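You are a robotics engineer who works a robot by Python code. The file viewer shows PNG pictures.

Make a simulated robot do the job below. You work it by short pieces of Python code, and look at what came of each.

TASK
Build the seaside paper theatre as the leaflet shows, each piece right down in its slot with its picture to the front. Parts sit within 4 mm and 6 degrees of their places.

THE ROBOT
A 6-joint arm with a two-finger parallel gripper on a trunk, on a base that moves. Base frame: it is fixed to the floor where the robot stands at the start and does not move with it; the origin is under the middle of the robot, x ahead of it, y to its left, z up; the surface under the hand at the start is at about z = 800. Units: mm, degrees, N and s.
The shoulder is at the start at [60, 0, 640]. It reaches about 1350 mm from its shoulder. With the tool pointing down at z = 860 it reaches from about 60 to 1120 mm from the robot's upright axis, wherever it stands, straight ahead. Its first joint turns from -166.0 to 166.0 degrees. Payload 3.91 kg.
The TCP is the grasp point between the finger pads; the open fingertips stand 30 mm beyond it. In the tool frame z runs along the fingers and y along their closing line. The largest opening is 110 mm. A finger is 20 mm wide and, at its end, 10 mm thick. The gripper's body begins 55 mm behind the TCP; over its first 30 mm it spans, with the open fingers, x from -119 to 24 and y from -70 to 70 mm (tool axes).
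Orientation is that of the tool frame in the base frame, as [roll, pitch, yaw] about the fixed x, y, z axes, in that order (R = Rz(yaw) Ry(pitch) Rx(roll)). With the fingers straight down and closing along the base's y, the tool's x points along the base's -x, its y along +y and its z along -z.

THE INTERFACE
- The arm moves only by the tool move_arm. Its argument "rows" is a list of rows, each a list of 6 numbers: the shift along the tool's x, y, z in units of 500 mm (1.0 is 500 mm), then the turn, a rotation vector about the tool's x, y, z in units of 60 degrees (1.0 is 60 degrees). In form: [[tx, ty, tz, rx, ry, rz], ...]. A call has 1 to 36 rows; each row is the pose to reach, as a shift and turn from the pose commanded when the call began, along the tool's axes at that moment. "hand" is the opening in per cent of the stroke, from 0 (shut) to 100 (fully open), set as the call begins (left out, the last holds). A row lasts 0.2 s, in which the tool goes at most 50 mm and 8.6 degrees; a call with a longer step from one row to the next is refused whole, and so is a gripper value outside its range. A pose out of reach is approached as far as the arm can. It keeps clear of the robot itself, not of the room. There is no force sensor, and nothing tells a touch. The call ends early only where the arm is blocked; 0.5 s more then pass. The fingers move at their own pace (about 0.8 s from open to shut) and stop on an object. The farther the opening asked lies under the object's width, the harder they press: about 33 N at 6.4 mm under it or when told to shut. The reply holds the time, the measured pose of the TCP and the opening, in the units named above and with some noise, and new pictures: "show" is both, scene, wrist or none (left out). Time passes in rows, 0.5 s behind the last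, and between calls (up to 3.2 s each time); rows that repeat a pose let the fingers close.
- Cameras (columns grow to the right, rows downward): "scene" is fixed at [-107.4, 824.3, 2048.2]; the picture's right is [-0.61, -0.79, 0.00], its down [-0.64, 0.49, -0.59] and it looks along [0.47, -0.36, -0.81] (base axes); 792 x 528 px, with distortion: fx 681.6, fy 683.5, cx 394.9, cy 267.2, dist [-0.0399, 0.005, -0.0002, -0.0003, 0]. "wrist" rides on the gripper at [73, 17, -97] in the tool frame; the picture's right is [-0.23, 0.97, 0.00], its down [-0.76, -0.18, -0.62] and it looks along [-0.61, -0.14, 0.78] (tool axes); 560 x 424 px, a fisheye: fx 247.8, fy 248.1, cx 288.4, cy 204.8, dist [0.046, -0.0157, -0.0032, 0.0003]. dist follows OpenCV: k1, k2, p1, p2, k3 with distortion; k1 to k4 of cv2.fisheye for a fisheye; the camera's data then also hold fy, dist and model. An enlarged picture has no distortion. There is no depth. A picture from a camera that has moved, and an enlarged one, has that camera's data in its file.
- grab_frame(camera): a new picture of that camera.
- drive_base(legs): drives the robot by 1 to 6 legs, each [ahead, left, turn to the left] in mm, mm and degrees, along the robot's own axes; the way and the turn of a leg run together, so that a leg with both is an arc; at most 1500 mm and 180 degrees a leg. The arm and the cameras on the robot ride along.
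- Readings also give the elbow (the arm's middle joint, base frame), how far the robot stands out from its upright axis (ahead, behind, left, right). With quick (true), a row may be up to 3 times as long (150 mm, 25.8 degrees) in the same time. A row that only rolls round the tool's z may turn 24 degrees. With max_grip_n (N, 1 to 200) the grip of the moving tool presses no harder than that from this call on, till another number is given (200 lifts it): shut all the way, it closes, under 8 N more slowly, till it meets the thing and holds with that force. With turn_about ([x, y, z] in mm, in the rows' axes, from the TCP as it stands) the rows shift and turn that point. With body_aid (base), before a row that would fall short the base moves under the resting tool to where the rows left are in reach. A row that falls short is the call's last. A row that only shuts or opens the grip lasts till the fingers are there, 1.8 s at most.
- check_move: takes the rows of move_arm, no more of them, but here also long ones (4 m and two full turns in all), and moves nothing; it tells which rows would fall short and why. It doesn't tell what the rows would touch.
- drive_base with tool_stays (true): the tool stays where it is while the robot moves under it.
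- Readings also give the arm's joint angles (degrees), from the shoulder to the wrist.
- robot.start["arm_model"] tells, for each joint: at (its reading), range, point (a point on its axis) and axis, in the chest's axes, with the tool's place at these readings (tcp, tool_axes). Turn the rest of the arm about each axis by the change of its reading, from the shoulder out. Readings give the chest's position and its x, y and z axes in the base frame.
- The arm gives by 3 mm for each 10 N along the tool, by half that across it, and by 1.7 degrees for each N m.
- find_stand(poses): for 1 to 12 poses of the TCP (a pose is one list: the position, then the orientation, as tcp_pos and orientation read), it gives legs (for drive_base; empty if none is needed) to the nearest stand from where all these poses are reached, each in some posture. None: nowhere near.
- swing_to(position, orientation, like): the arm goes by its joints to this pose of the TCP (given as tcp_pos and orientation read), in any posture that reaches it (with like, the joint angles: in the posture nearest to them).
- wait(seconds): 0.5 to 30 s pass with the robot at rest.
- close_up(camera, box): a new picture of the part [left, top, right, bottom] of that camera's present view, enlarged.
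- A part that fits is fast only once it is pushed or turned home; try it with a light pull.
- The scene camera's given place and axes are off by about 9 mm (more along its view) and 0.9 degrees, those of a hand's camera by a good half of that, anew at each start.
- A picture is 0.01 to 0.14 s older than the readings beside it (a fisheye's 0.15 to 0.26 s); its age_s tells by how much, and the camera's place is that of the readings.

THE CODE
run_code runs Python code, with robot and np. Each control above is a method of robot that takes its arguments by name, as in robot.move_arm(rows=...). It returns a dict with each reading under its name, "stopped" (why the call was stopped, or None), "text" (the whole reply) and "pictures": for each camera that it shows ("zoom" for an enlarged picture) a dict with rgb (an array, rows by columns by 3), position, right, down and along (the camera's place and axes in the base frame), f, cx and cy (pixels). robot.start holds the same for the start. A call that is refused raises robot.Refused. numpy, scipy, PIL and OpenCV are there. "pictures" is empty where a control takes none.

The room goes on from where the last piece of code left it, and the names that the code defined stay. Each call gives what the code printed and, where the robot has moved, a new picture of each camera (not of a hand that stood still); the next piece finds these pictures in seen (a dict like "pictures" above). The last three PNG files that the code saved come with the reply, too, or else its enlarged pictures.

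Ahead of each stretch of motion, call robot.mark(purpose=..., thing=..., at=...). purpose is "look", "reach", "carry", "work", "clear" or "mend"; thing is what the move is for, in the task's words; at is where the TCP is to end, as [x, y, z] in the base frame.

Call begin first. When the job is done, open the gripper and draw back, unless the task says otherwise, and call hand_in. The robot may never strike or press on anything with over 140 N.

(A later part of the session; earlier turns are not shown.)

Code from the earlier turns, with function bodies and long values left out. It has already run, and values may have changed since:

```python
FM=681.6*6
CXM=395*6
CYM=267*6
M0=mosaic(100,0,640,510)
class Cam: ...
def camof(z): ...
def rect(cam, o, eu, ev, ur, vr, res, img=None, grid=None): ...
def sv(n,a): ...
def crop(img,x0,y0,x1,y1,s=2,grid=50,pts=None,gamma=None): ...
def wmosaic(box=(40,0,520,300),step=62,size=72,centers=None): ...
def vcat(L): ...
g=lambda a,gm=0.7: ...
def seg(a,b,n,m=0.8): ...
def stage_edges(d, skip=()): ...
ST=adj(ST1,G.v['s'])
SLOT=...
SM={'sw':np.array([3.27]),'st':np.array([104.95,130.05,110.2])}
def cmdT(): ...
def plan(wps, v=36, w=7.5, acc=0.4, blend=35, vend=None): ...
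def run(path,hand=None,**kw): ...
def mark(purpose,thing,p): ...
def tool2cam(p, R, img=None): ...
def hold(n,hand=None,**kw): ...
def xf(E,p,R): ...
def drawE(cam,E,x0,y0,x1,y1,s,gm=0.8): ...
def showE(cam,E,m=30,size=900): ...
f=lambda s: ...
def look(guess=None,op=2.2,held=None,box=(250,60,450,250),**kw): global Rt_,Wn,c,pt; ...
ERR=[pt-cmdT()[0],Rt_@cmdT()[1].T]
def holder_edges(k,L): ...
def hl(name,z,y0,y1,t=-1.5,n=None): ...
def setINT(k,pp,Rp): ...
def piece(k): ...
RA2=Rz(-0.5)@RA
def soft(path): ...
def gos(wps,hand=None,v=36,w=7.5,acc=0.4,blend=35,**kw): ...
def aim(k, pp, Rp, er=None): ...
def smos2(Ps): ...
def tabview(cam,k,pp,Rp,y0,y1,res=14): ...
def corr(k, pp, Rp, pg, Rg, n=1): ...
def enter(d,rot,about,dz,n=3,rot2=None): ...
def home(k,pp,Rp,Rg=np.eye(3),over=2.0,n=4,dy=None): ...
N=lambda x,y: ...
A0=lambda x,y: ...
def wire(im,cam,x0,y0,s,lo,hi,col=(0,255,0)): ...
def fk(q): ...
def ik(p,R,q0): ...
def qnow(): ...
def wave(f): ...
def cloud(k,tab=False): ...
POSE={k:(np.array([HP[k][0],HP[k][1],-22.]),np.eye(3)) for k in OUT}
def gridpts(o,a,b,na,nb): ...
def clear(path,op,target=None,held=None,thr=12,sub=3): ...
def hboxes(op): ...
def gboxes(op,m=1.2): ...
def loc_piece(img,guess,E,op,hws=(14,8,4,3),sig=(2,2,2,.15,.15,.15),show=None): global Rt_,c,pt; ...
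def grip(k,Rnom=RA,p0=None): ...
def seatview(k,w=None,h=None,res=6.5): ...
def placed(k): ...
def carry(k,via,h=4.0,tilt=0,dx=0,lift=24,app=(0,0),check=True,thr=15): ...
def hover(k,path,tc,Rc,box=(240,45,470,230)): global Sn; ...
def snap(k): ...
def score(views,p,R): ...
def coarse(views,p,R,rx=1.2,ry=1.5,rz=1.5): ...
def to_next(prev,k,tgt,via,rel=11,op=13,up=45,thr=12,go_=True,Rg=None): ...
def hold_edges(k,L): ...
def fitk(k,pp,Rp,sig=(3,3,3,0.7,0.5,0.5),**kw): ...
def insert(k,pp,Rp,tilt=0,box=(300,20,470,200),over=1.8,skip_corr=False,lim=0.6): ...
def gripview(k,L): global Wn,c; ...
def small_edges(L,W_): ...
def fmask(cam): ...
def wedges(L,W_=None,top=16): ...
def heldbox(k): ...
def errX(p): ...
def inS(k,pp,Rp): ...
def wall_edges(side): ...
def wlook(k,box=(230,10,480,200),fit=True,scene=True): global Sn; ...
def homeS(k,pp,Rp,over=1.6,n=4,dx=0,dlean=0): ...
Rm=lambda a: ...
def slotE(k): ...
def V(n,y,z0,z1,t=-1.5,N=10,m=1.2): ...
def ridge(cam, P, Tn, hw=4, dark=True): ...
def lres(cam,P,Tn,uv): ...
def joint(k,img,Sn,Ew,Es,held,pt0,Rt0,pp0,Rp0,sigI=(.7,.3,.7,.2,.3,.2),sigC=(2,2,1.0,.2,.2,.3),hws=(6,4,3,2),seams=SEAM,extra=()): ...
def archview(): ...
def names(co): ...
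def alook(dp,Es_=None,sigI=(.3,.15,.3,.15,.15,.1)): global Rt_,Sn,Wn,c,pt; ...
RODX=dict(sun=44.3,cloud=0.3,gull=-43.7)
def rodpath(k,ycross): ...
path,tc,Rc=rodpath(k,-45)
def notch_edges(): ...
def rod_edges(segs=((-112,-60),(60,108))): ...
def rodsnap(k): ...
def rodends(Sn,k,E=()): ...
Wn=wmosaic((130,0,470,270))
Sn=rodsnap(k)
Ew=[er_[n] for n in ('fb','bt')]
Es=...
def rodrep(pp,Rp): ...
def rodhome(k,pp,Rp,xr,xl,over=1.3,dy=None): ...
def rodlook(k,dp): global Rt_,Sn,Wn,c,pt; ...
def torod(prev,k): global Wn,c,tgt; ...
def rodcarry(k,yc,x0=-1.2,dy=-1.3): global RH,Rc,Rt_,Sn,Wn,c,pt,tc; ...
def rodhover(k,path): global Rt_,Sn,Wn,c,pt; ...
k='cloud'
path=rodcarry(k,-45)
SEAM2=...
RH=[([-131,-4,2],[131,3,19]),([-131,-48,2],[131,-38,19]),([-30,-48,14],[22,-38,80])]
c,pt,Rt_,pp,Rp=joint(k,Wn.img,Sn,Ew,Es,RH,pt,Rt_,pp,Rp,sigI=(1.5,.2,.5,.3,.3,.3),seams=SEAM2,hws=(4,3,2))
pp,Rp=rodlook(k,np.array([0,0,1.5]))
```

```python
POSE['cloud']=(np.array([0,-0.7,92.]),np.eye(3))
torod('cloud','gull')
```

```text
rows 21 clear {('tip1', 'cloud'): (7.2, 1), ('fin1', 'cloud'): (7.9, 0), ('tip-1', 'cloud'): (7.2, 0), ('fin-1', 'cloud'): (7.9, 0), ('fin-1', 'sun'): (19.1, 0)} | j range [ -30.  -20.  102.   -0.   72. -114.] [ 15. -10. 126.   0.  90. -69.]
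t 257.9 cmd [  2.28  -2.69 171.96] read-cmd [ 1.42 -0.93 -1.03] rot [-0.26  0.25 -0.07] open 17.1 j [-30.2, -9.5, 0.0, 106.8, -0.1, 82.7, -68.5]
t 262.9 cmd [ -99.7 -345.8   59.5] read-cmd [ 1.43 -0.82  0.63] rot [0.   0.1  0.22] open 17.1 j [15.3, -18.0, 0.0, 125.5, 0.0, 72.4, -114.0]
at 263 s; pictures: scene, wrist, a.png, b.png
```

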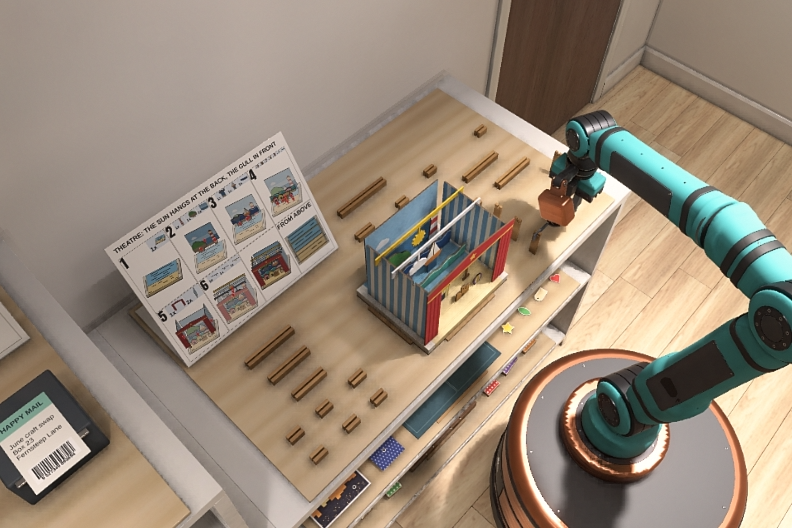

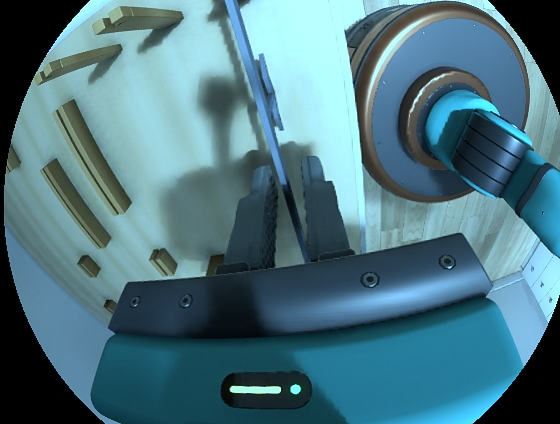

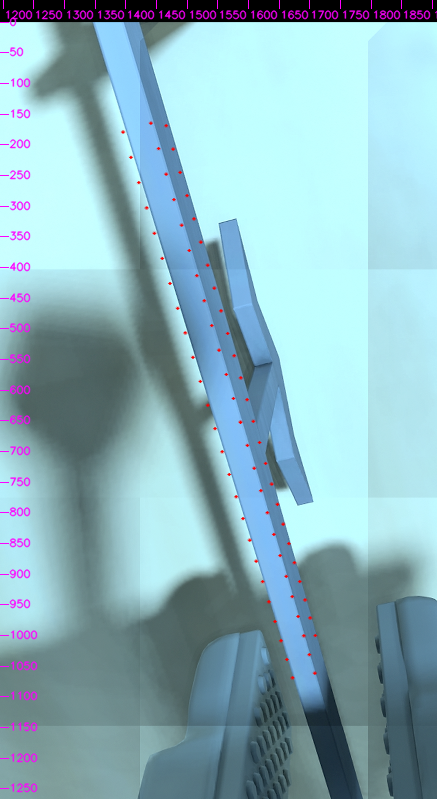

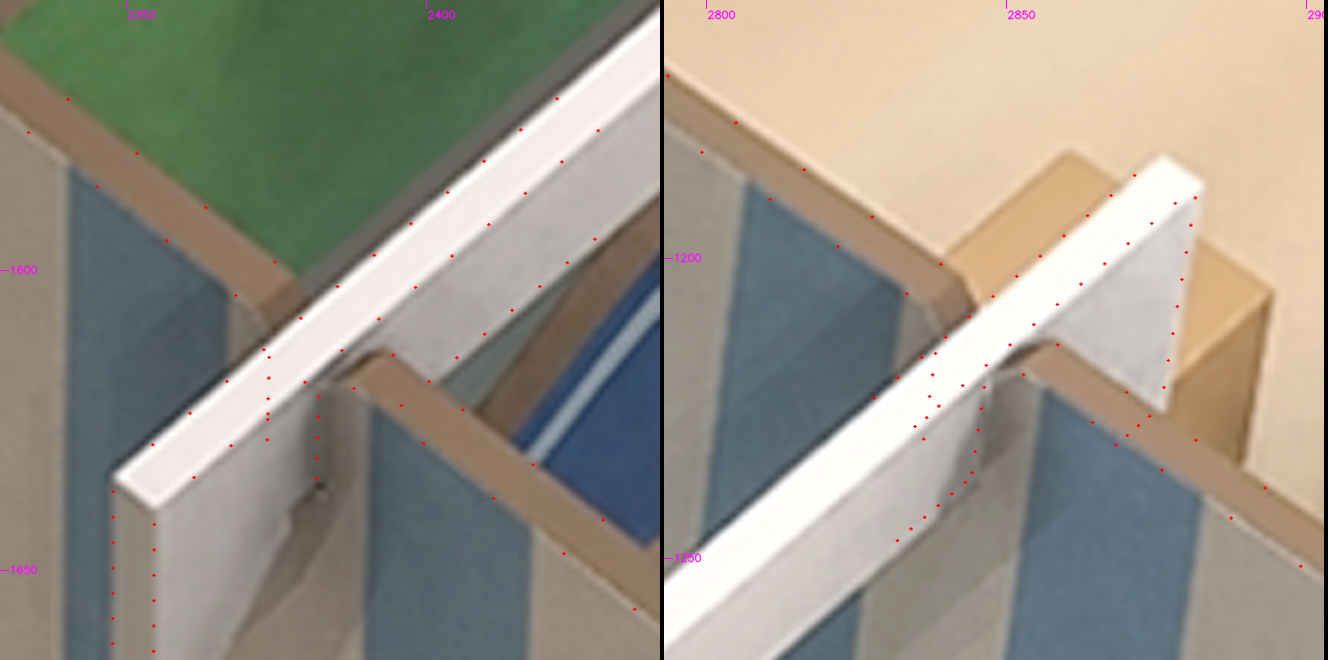

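```python
k='gull'; RODX['gull']=-44.2; path=rodcarry(k,-12,x0=-1.4,dy=-0.6); print(tc)
Wn=wmosaic((200,0,330,270)); ct=tool2cam(np.zeros(3),np.eye(3),Wn.img)
sv('a',g(rect(ct,[0,1.7,0],[1,-0.0079,0],[0,0,-1],(0,100),(-80,15),8,grid=5),0.9))
```

```text
t 263.5 cmd [ -99.7 -345.8   59.5] read-cmd [1.23 0.43 1.53] rot [0.   0.1  0.22] open 1.7 j [15.2, -18.0, 0.0, 125.5, 0.0, 72.5, -113.9]
in tool [ 0.   0.2 82.3]
rows 22 clear {('HELD', 'wallR'): (4.1, 21), ('HELD', 'wallL'): (2.6, 19)} | j range [ -32.  -19.  101.   -0.   73. -114.] [ 15. -14. 125.   0.  93. -67.]
[-41.63  -2.06 188.7 ]
at 264 s; pictures: scene, wrist, a.png
```

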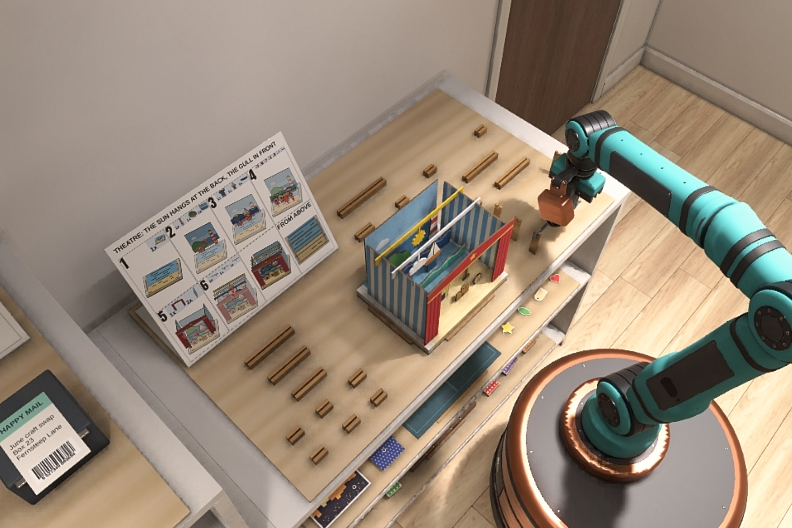

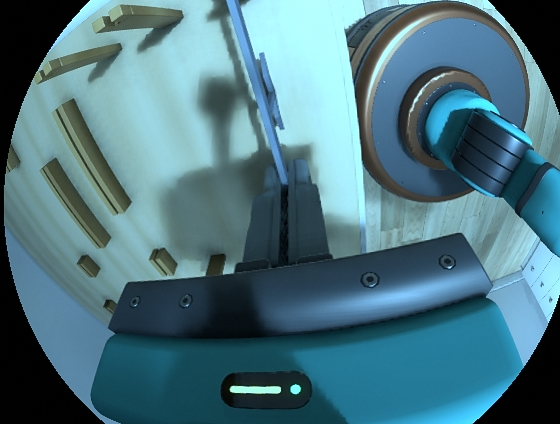

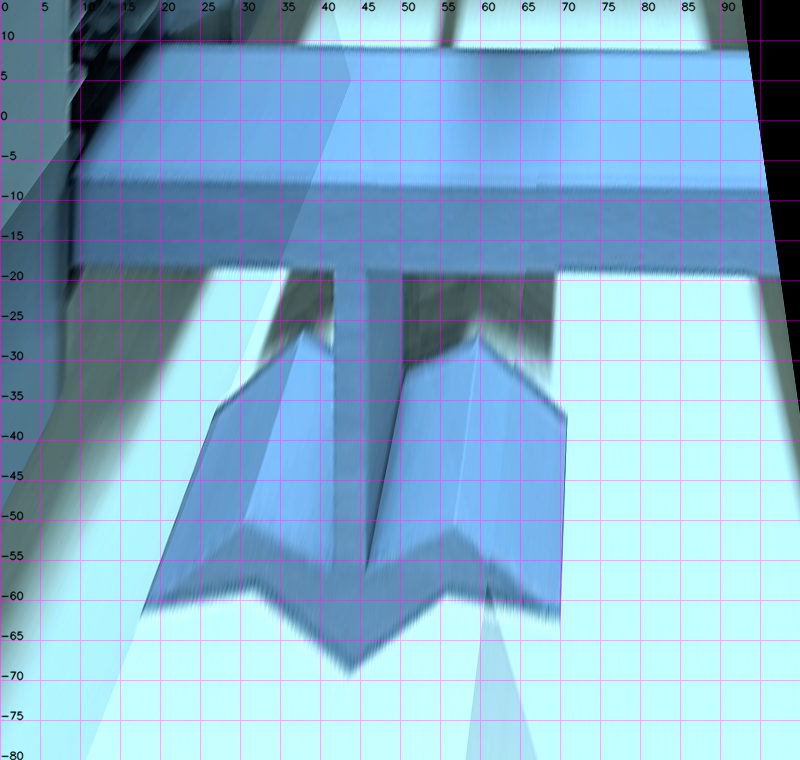

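```python
pp,Rp=rodhover(k,path)
SEAM2=[seg([-92+s*1.7,-80,0],[-92+s*1.7,70,0],15,1) for s in (1,-1)]+[seg([-68+s*1.7,20,0],[-68+s*1.7,60,0],5,1) for s in (1,-1)]
RH=[([-131,-4,2],[131,3,19]),([-131,-48,2],[131,-38,36]),([-90,-48,14],[-25,-38,95]),([-131,-92,2],[131,-82,36]),([-30,-92,14],[22,-82,95]),([15,-4,14],[72,3,72])]
c,pt,Rt_,pp,Rp=joint(k,Wn.img,Sn,Ew,Es,RH,pt,Rt_,pp,Rp,sigI=(1.5,.3,.5,.3,.3,.3),seams=SEAM2,hws=(6,4,3,2)); rodrep(pp,Rp)
sv('b',rodends(Sn,k,xf(Es,pp,Rp)+notch_edges()))
```

```text
t 268.4 cmd [-41.63  -2.06 188.7 ] read-cmd [0.12 0.62 1.03] rot [-0.16 -0.05  0.03] open 1.7 j [-32.4, -13.4, 0.0, 108.4, -0.1, 84.8, -66.3]
piece [-44.58   0.85 107.7 ] [ 0.1   0.52 -0.1 ]
res [(27, 0.34), (1, 0.02), (46, 0.23), (77, 0.53)]
   fb:22 0.01/0.23 bt:24 -0.13/0.22
   ft:12 0.11/0.05 bt:12 -0.20/0.51 ft:6 -0.07/0.19 bt:11 -0.28/0.20 eL:1 -1.94/0.00 eLb:8 0.10/0.08 eR:8 0.19/0.85 fb:3 0.86/0.21 fb:8 0.60/0.05 hb:4 -0.32/0.03 hb:4 -0.47/0.32
tool [-42.9   -1.18 189.7 ] true-cmd [-1.27  0.88  0.99] [-0.14 -0.09 -0.11] | piece [-43.92   0.78 107.46] [ 0.01  0.47 -0.02]
R end [ -43.41 -114.24  174.43] L end [-43.33 114.76 174.49] mid [-43.37   0.76 174.46]
at 268 s; pictures: scene, wrist, a.png, b.png
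```

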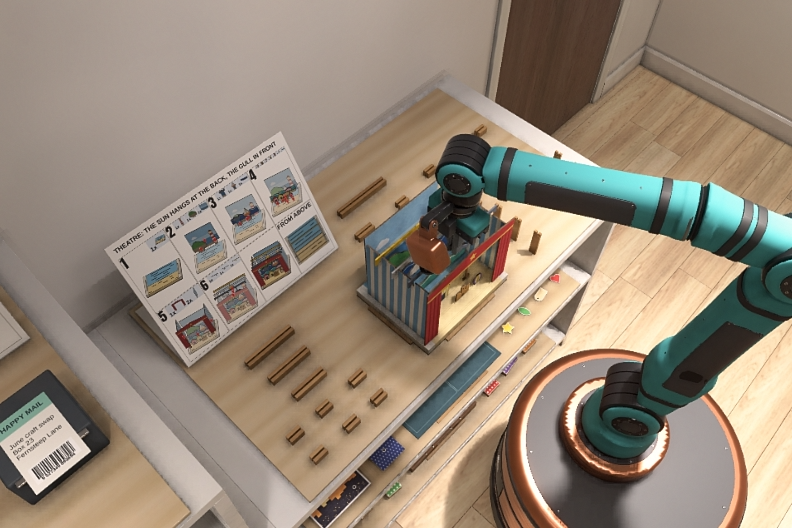

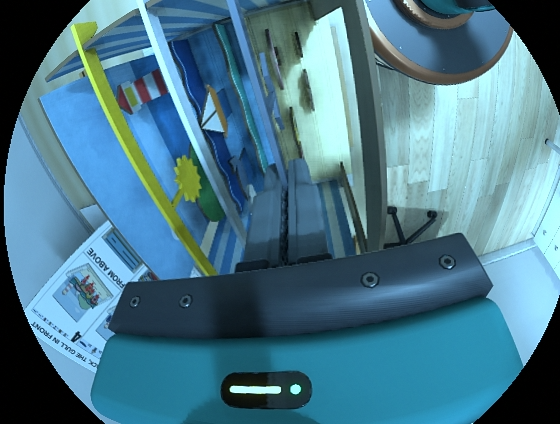

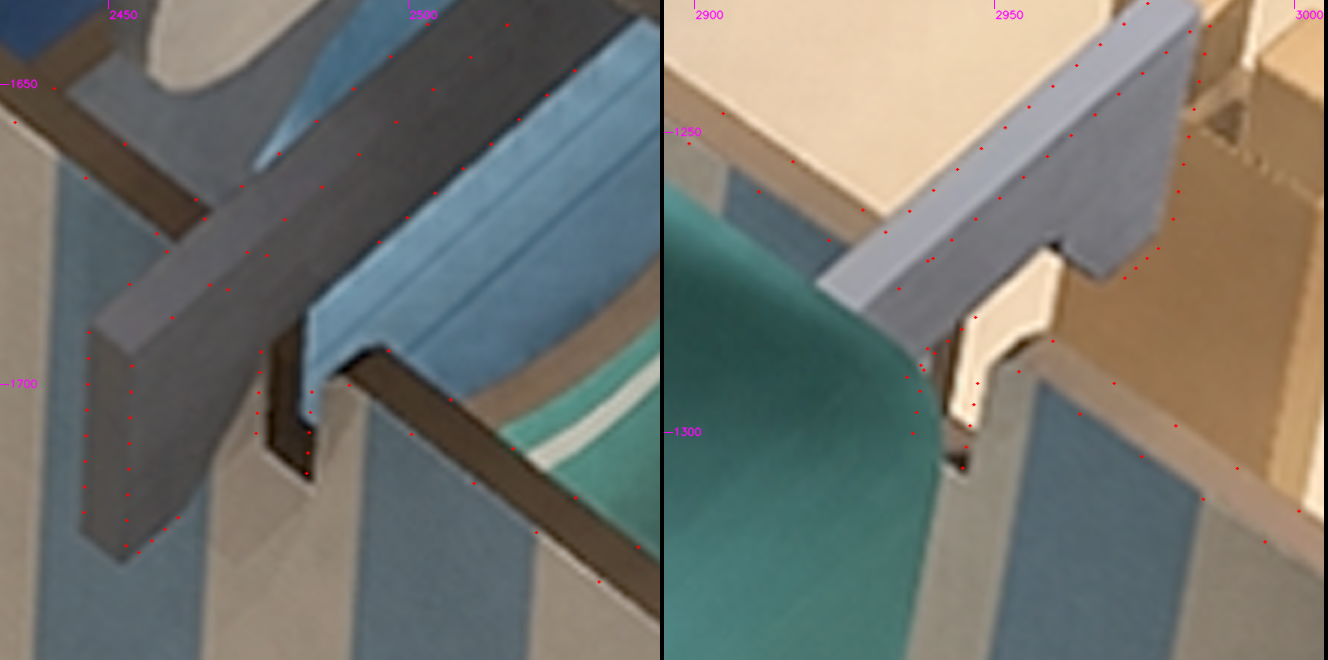

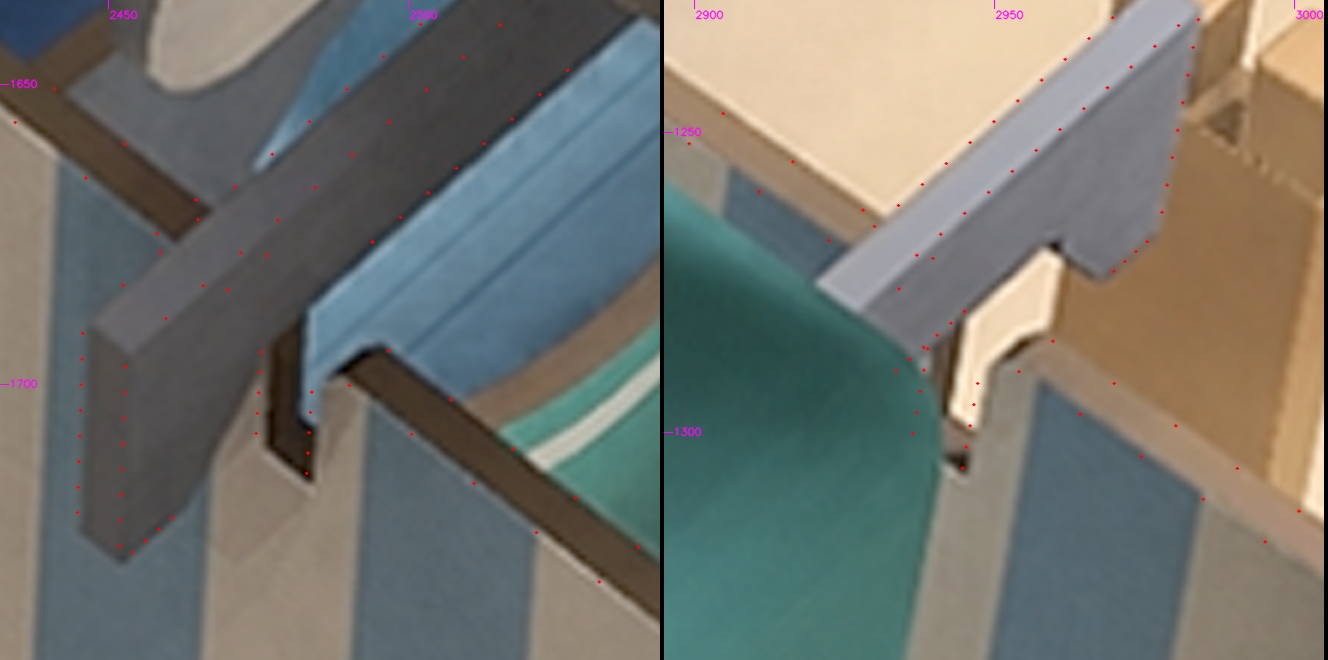

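```python
ERR[0]=pt-cmdT()[0]; ERR[1]=Rt_@cmdT()[1].T; setINT(k,pp,Rp)
mark('work','gull rod',cmdT()[0]+[0,0,-16]); rodhome(k,pp,Rp,-43.85,-43.85,over=0.5,dy=0)
pp,Rp=rodlook(k,np.array([0,-0.6,1.5]))
```

```text
[-0.48  0.    0.  ] 0.018407282536531823 -0.013694316705176655 16.959328907936083
t 270.0 cmd [-42.11  -2.06 171.74] read-cmd [1.22 0.72 2.19] rot [-0.16 -0.05  0.03] open 1.7 j [-32.4, -13.5, 0.0, 110.0, -0.1, 83.2, -66.3]
res [(67, 0.28), (40, 0.3), (48, 0.29), (88, 0.43)]
   fb:23 0.00/0.25 bt:25 0.04/0.32
   ft:12 -0.02/0.04 bt:12 -0.10/0.48 ft:12 -0.13/0.10 bt:12 -0.09/0.41 eL:7 0.09/0.19 eLb:8 -0.04/0.10 eR:8 -0.17/0.27 fb:6 0.87/0.12 fb:6 0.64/0.04 hb:4 -0.17/0.02 hb:1 -1.59/0.00
tool [-44.2   -0.88 175.75] true-cmd [-2.09  1.18  4.01] [-0.21 -0.35 -0.08] | piece [-44.98   0.73  93.08] [0.07 0.39 0.03]
R end [ -44.47 -114.35  159.95] L end [-44.58 114.65 160.22] mid [-44.52   0.65 160.08]
at 270 s; pictures: scene, wrist, a.png
```

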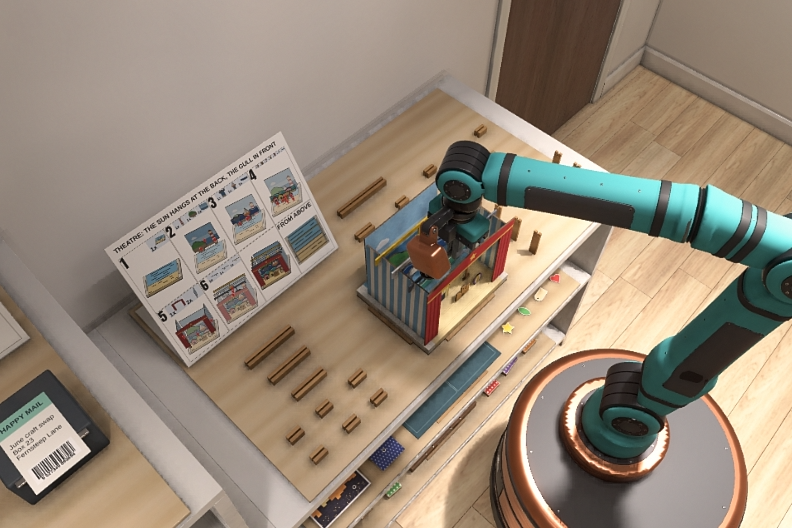

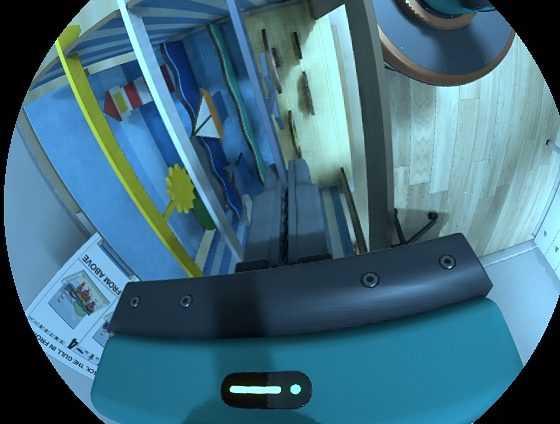

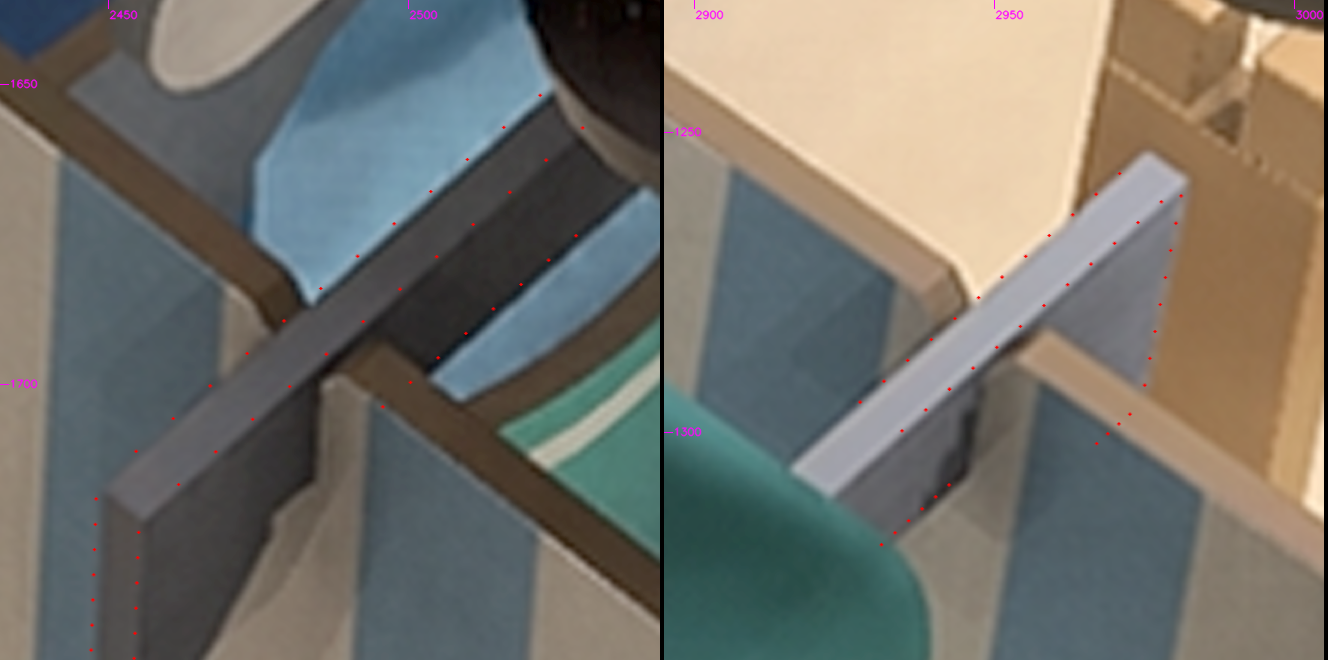

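```python
POSE['gull']=(np.array([-44,0.5,92.]),np.eye(3))
p,R=cmdT(); fin=np.array([-200,-150,310.])
path=soft(plan([(p+[0,0,95],R,24,25),(fin,RA2,32)])); clear(path,17.6,target='gull',thr=20)
mark('clear','gull rod',fin); hold(1,16); run(path)
Sn=smos2([[-105,-135,-22],[-105,135,-22],[105,135,-22],[105,135,200],[-105,-135,200],[105,-135,200]])
q_=Sn.proj(np.array([[x_,y_,z_] for x_ in(-105,105) for y_ in(-135,135) for z_ in(-22,190)],float)); lo=q_.min(0); hi=q_.max(0)
sv('a',g(crop(Sn.img,lo[0],lo[1],hi[0],hi[1],1.25,grid=None),0.85))
Wn=wmosaic((20,0,330,330)); sv('b',g(crop(Wn.img,200,100,1900,1900,0.7,grid=None),0.85))
```

```text
rows 15 clear {('fin1', 'arch'): (18.6, 1), ('fin-1', 'cloud'): (19.3, 0)} | j range [-32. -30. 101.  -0.  83. -83.] [-16. -13. 110.   0. 103. -67.]
t 270.6 cmd [-42.11  -2.06 171.74] read-cmd [ 0.5   0.63 -0.21] rot [-0.26  0.05  0.03] open 17.7 j [-32.5, -13.5, 0.0, 110.3, -0.1, 83.0, -66.3]
t 273.7 cmd [-200. -150.  310.] read-cmd [-0.03  0.68 -0.57] rot [ 0.    0.   -0.18] open 17.7 j [-16.2, -30.2, 0.0, 106.9, 0.0, 103.3, -82.1]
at 274 s; pictures: scene, wrist, a.png, b.png
```

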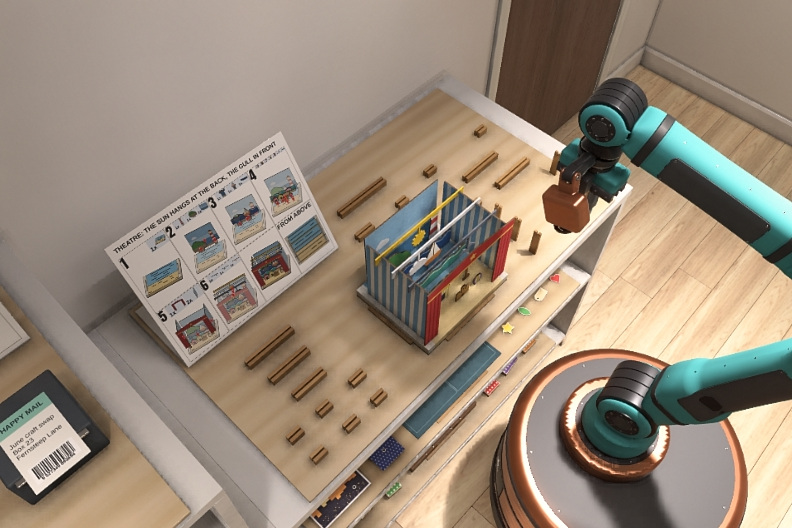

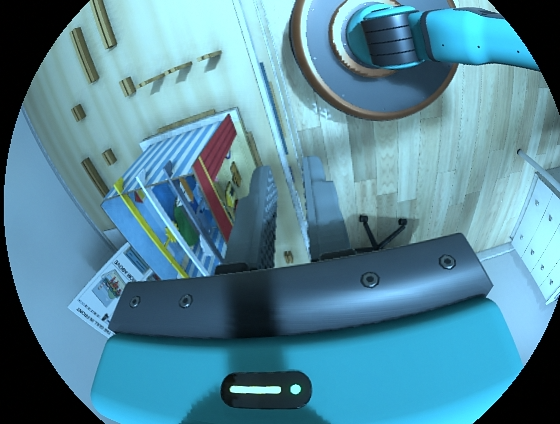

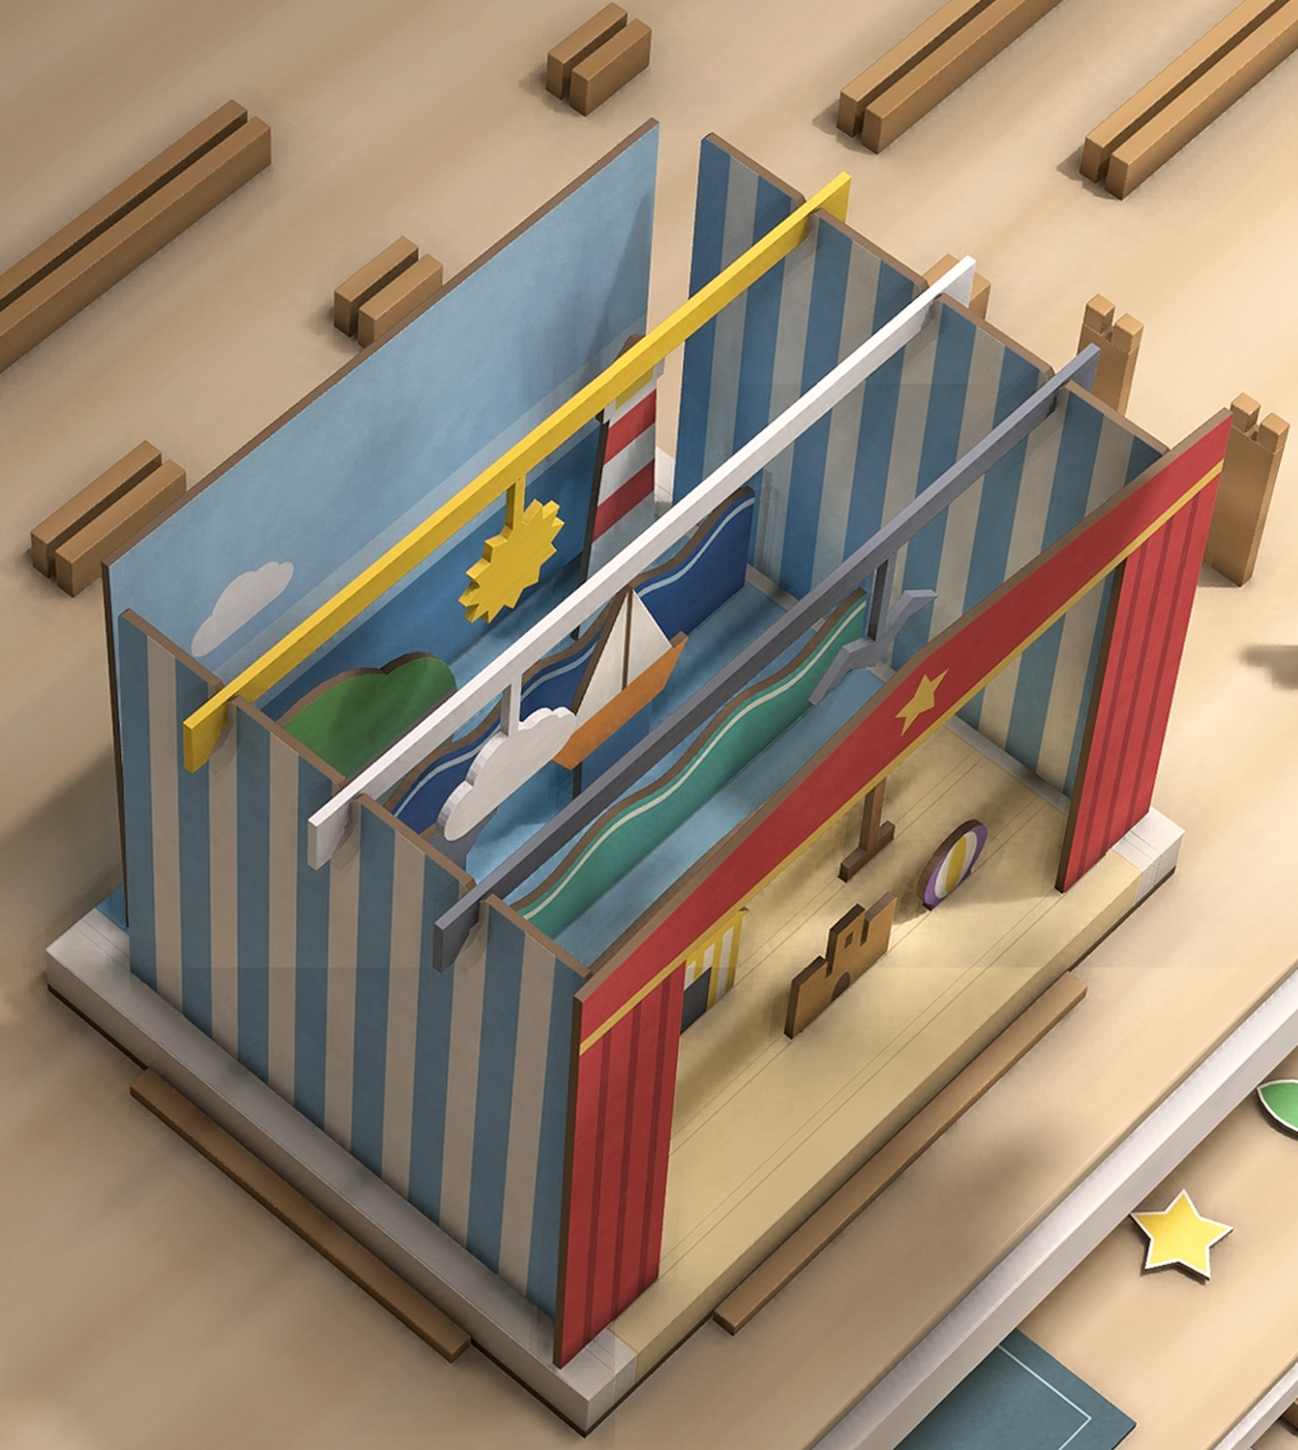

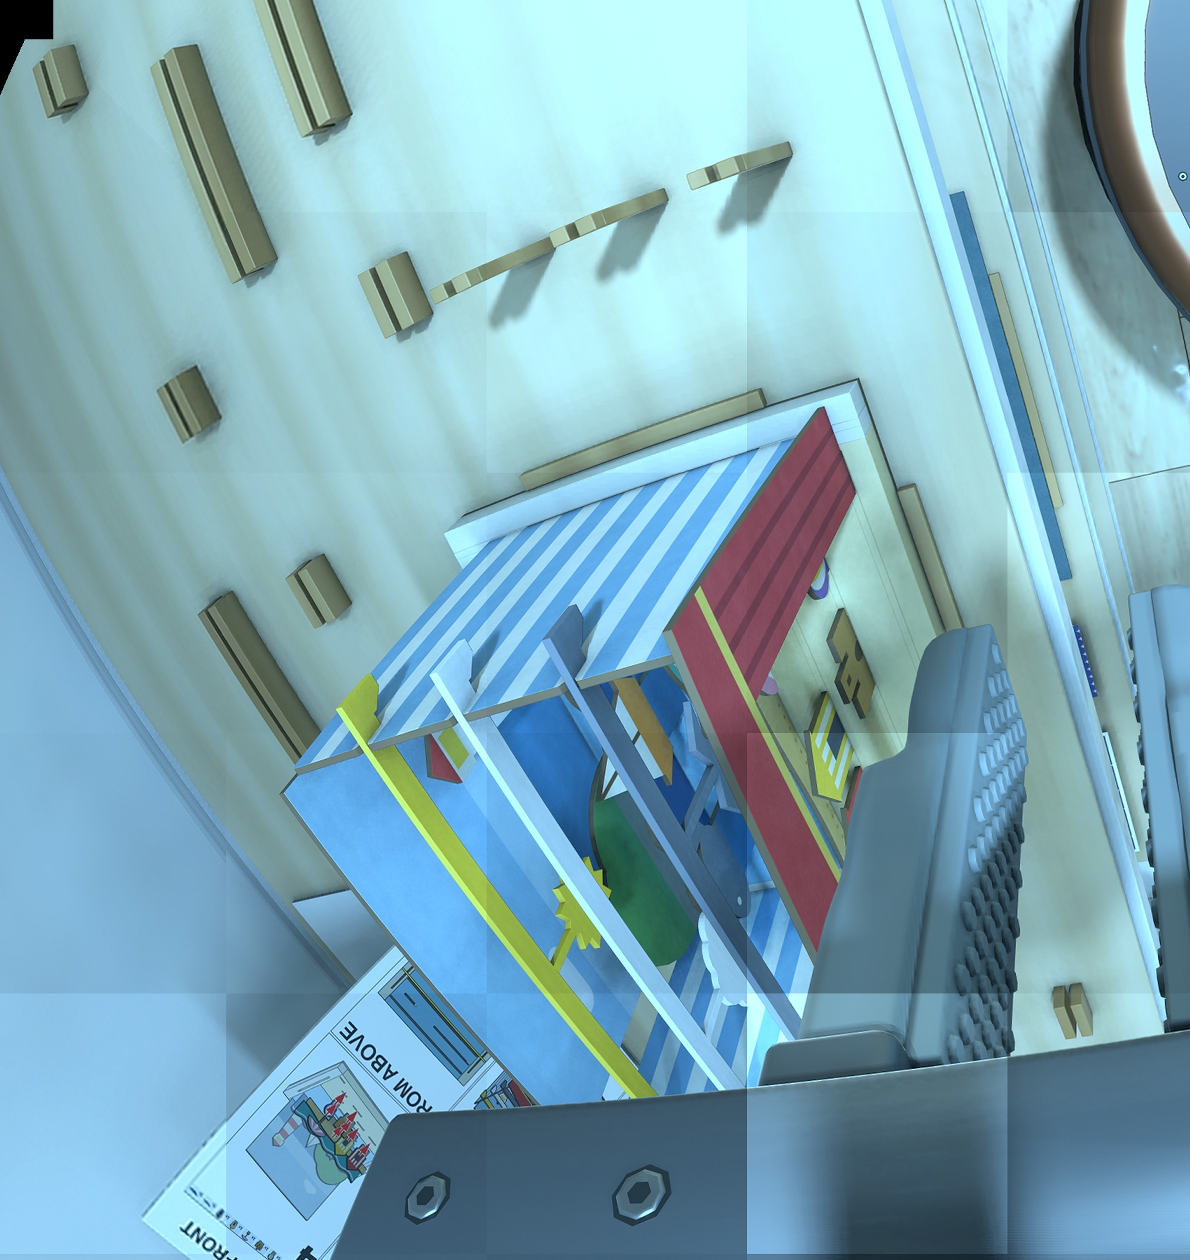

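```python
ims=[g(rect(Sn,[x_-1.5,0,0],[0,-1,0],[0,0,1],(-140,140),(95,180),4.6,grid=10),0.9) for x_ in (44,0,-44)]
sv('a',vcat(ims))
z=robot.close_up(camera='scene',box=[205,262,265,302])['pictures']['zoom']; cz=camof(z)
# leaflet plane in T: bottom X'=227 (z=-22), top X'=375 (z=242)
ev=np.array([148,0,264.]); ev/=np.linalg.norm(ev)
S1=Cam(ST.pos,ST.R,FM,CXM,CYM,M0)
sv('b',g(rect(S1,[227,488,-22],[0,-1,0],ev,(105,320),(10,150),6,grid=10),0.8))
```

```text
at 274 s; pictures: a.png, b.png
```

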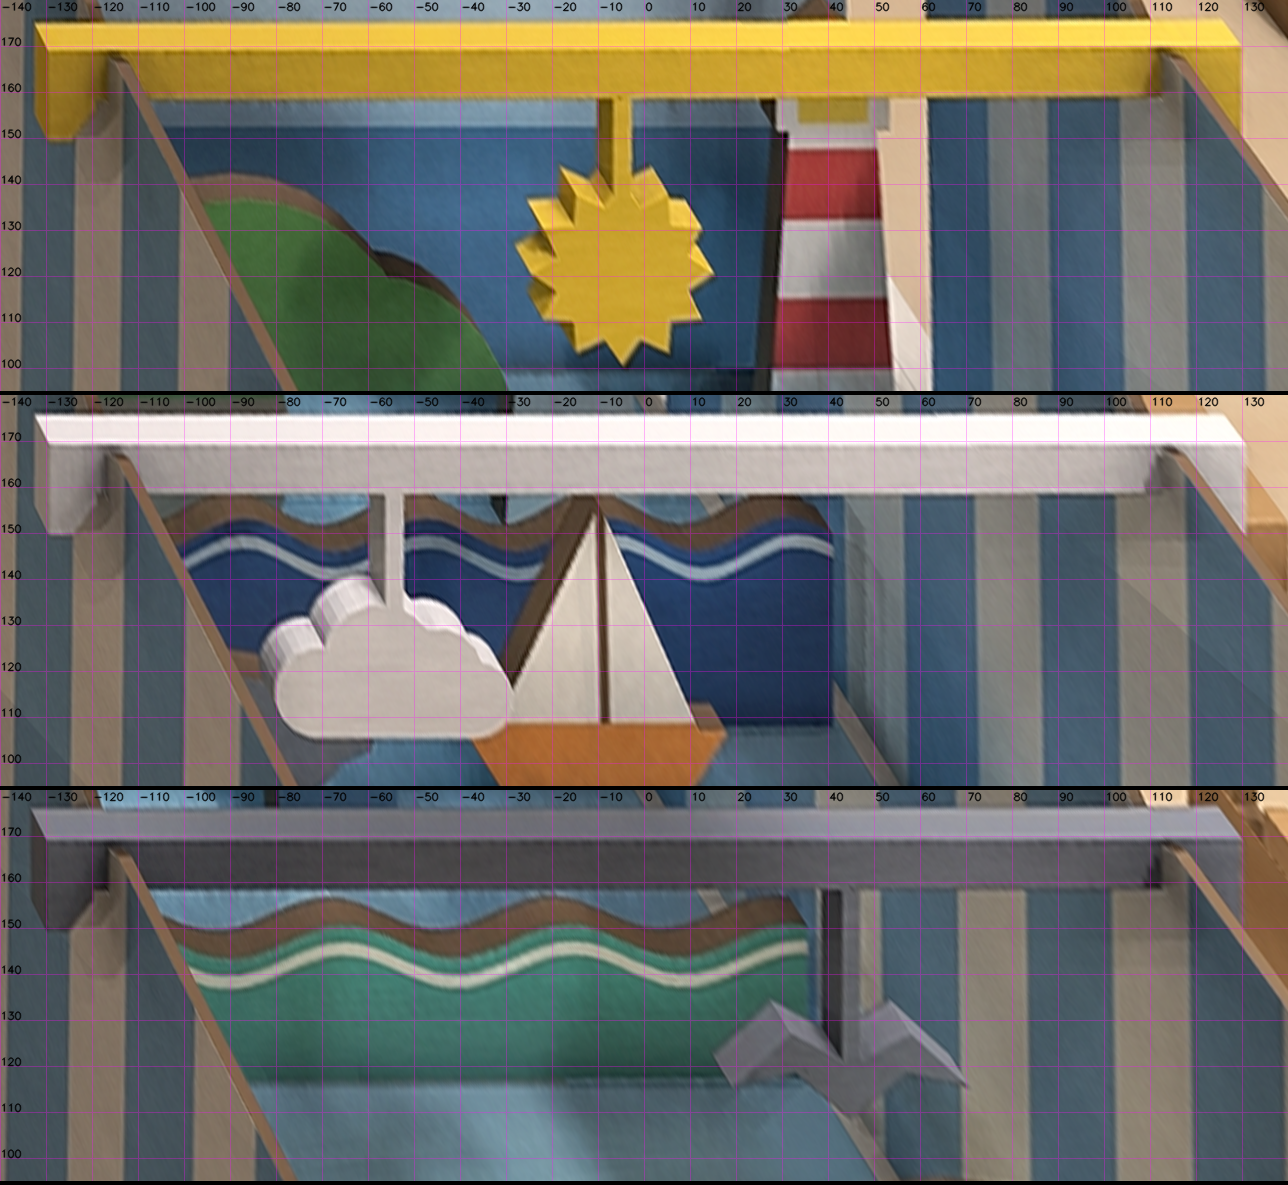

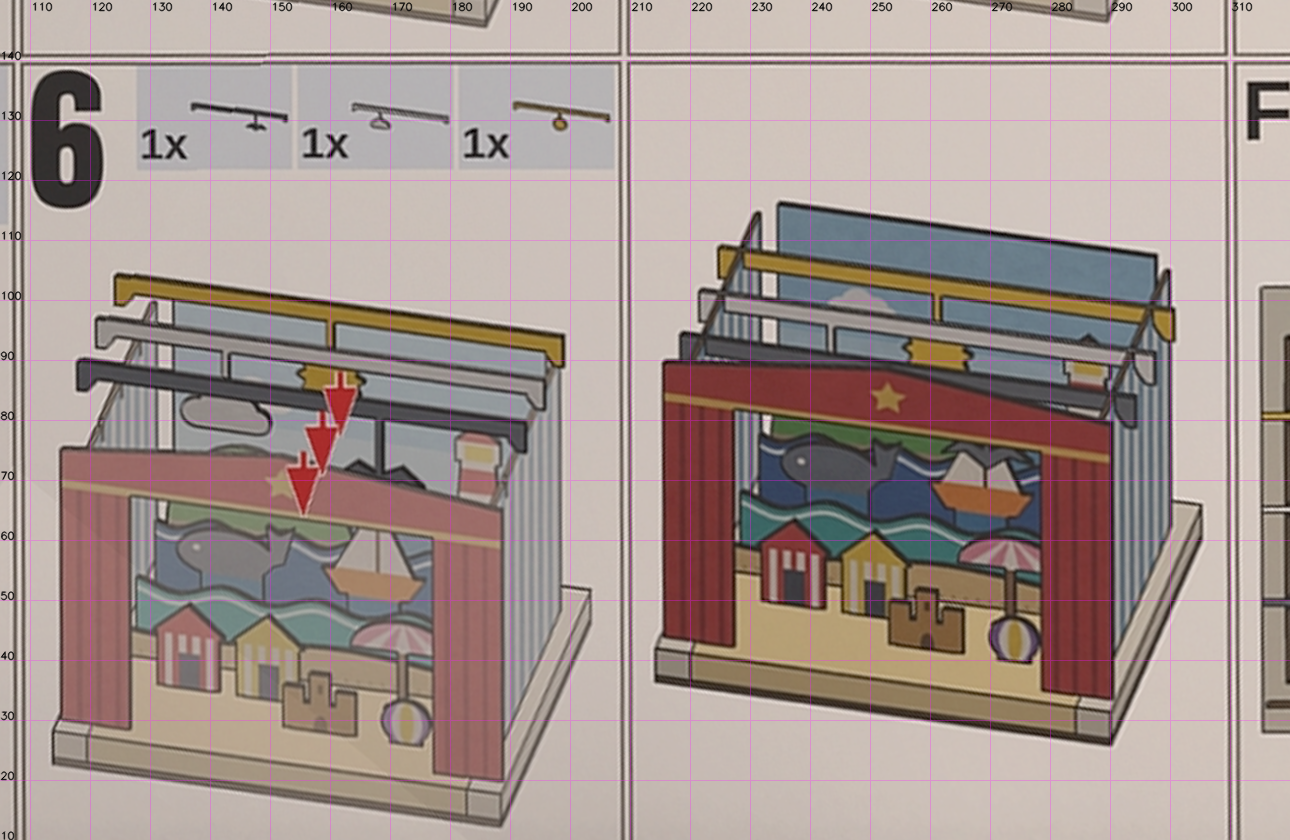

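Request:
hand_in()

```text
Handed in.
```

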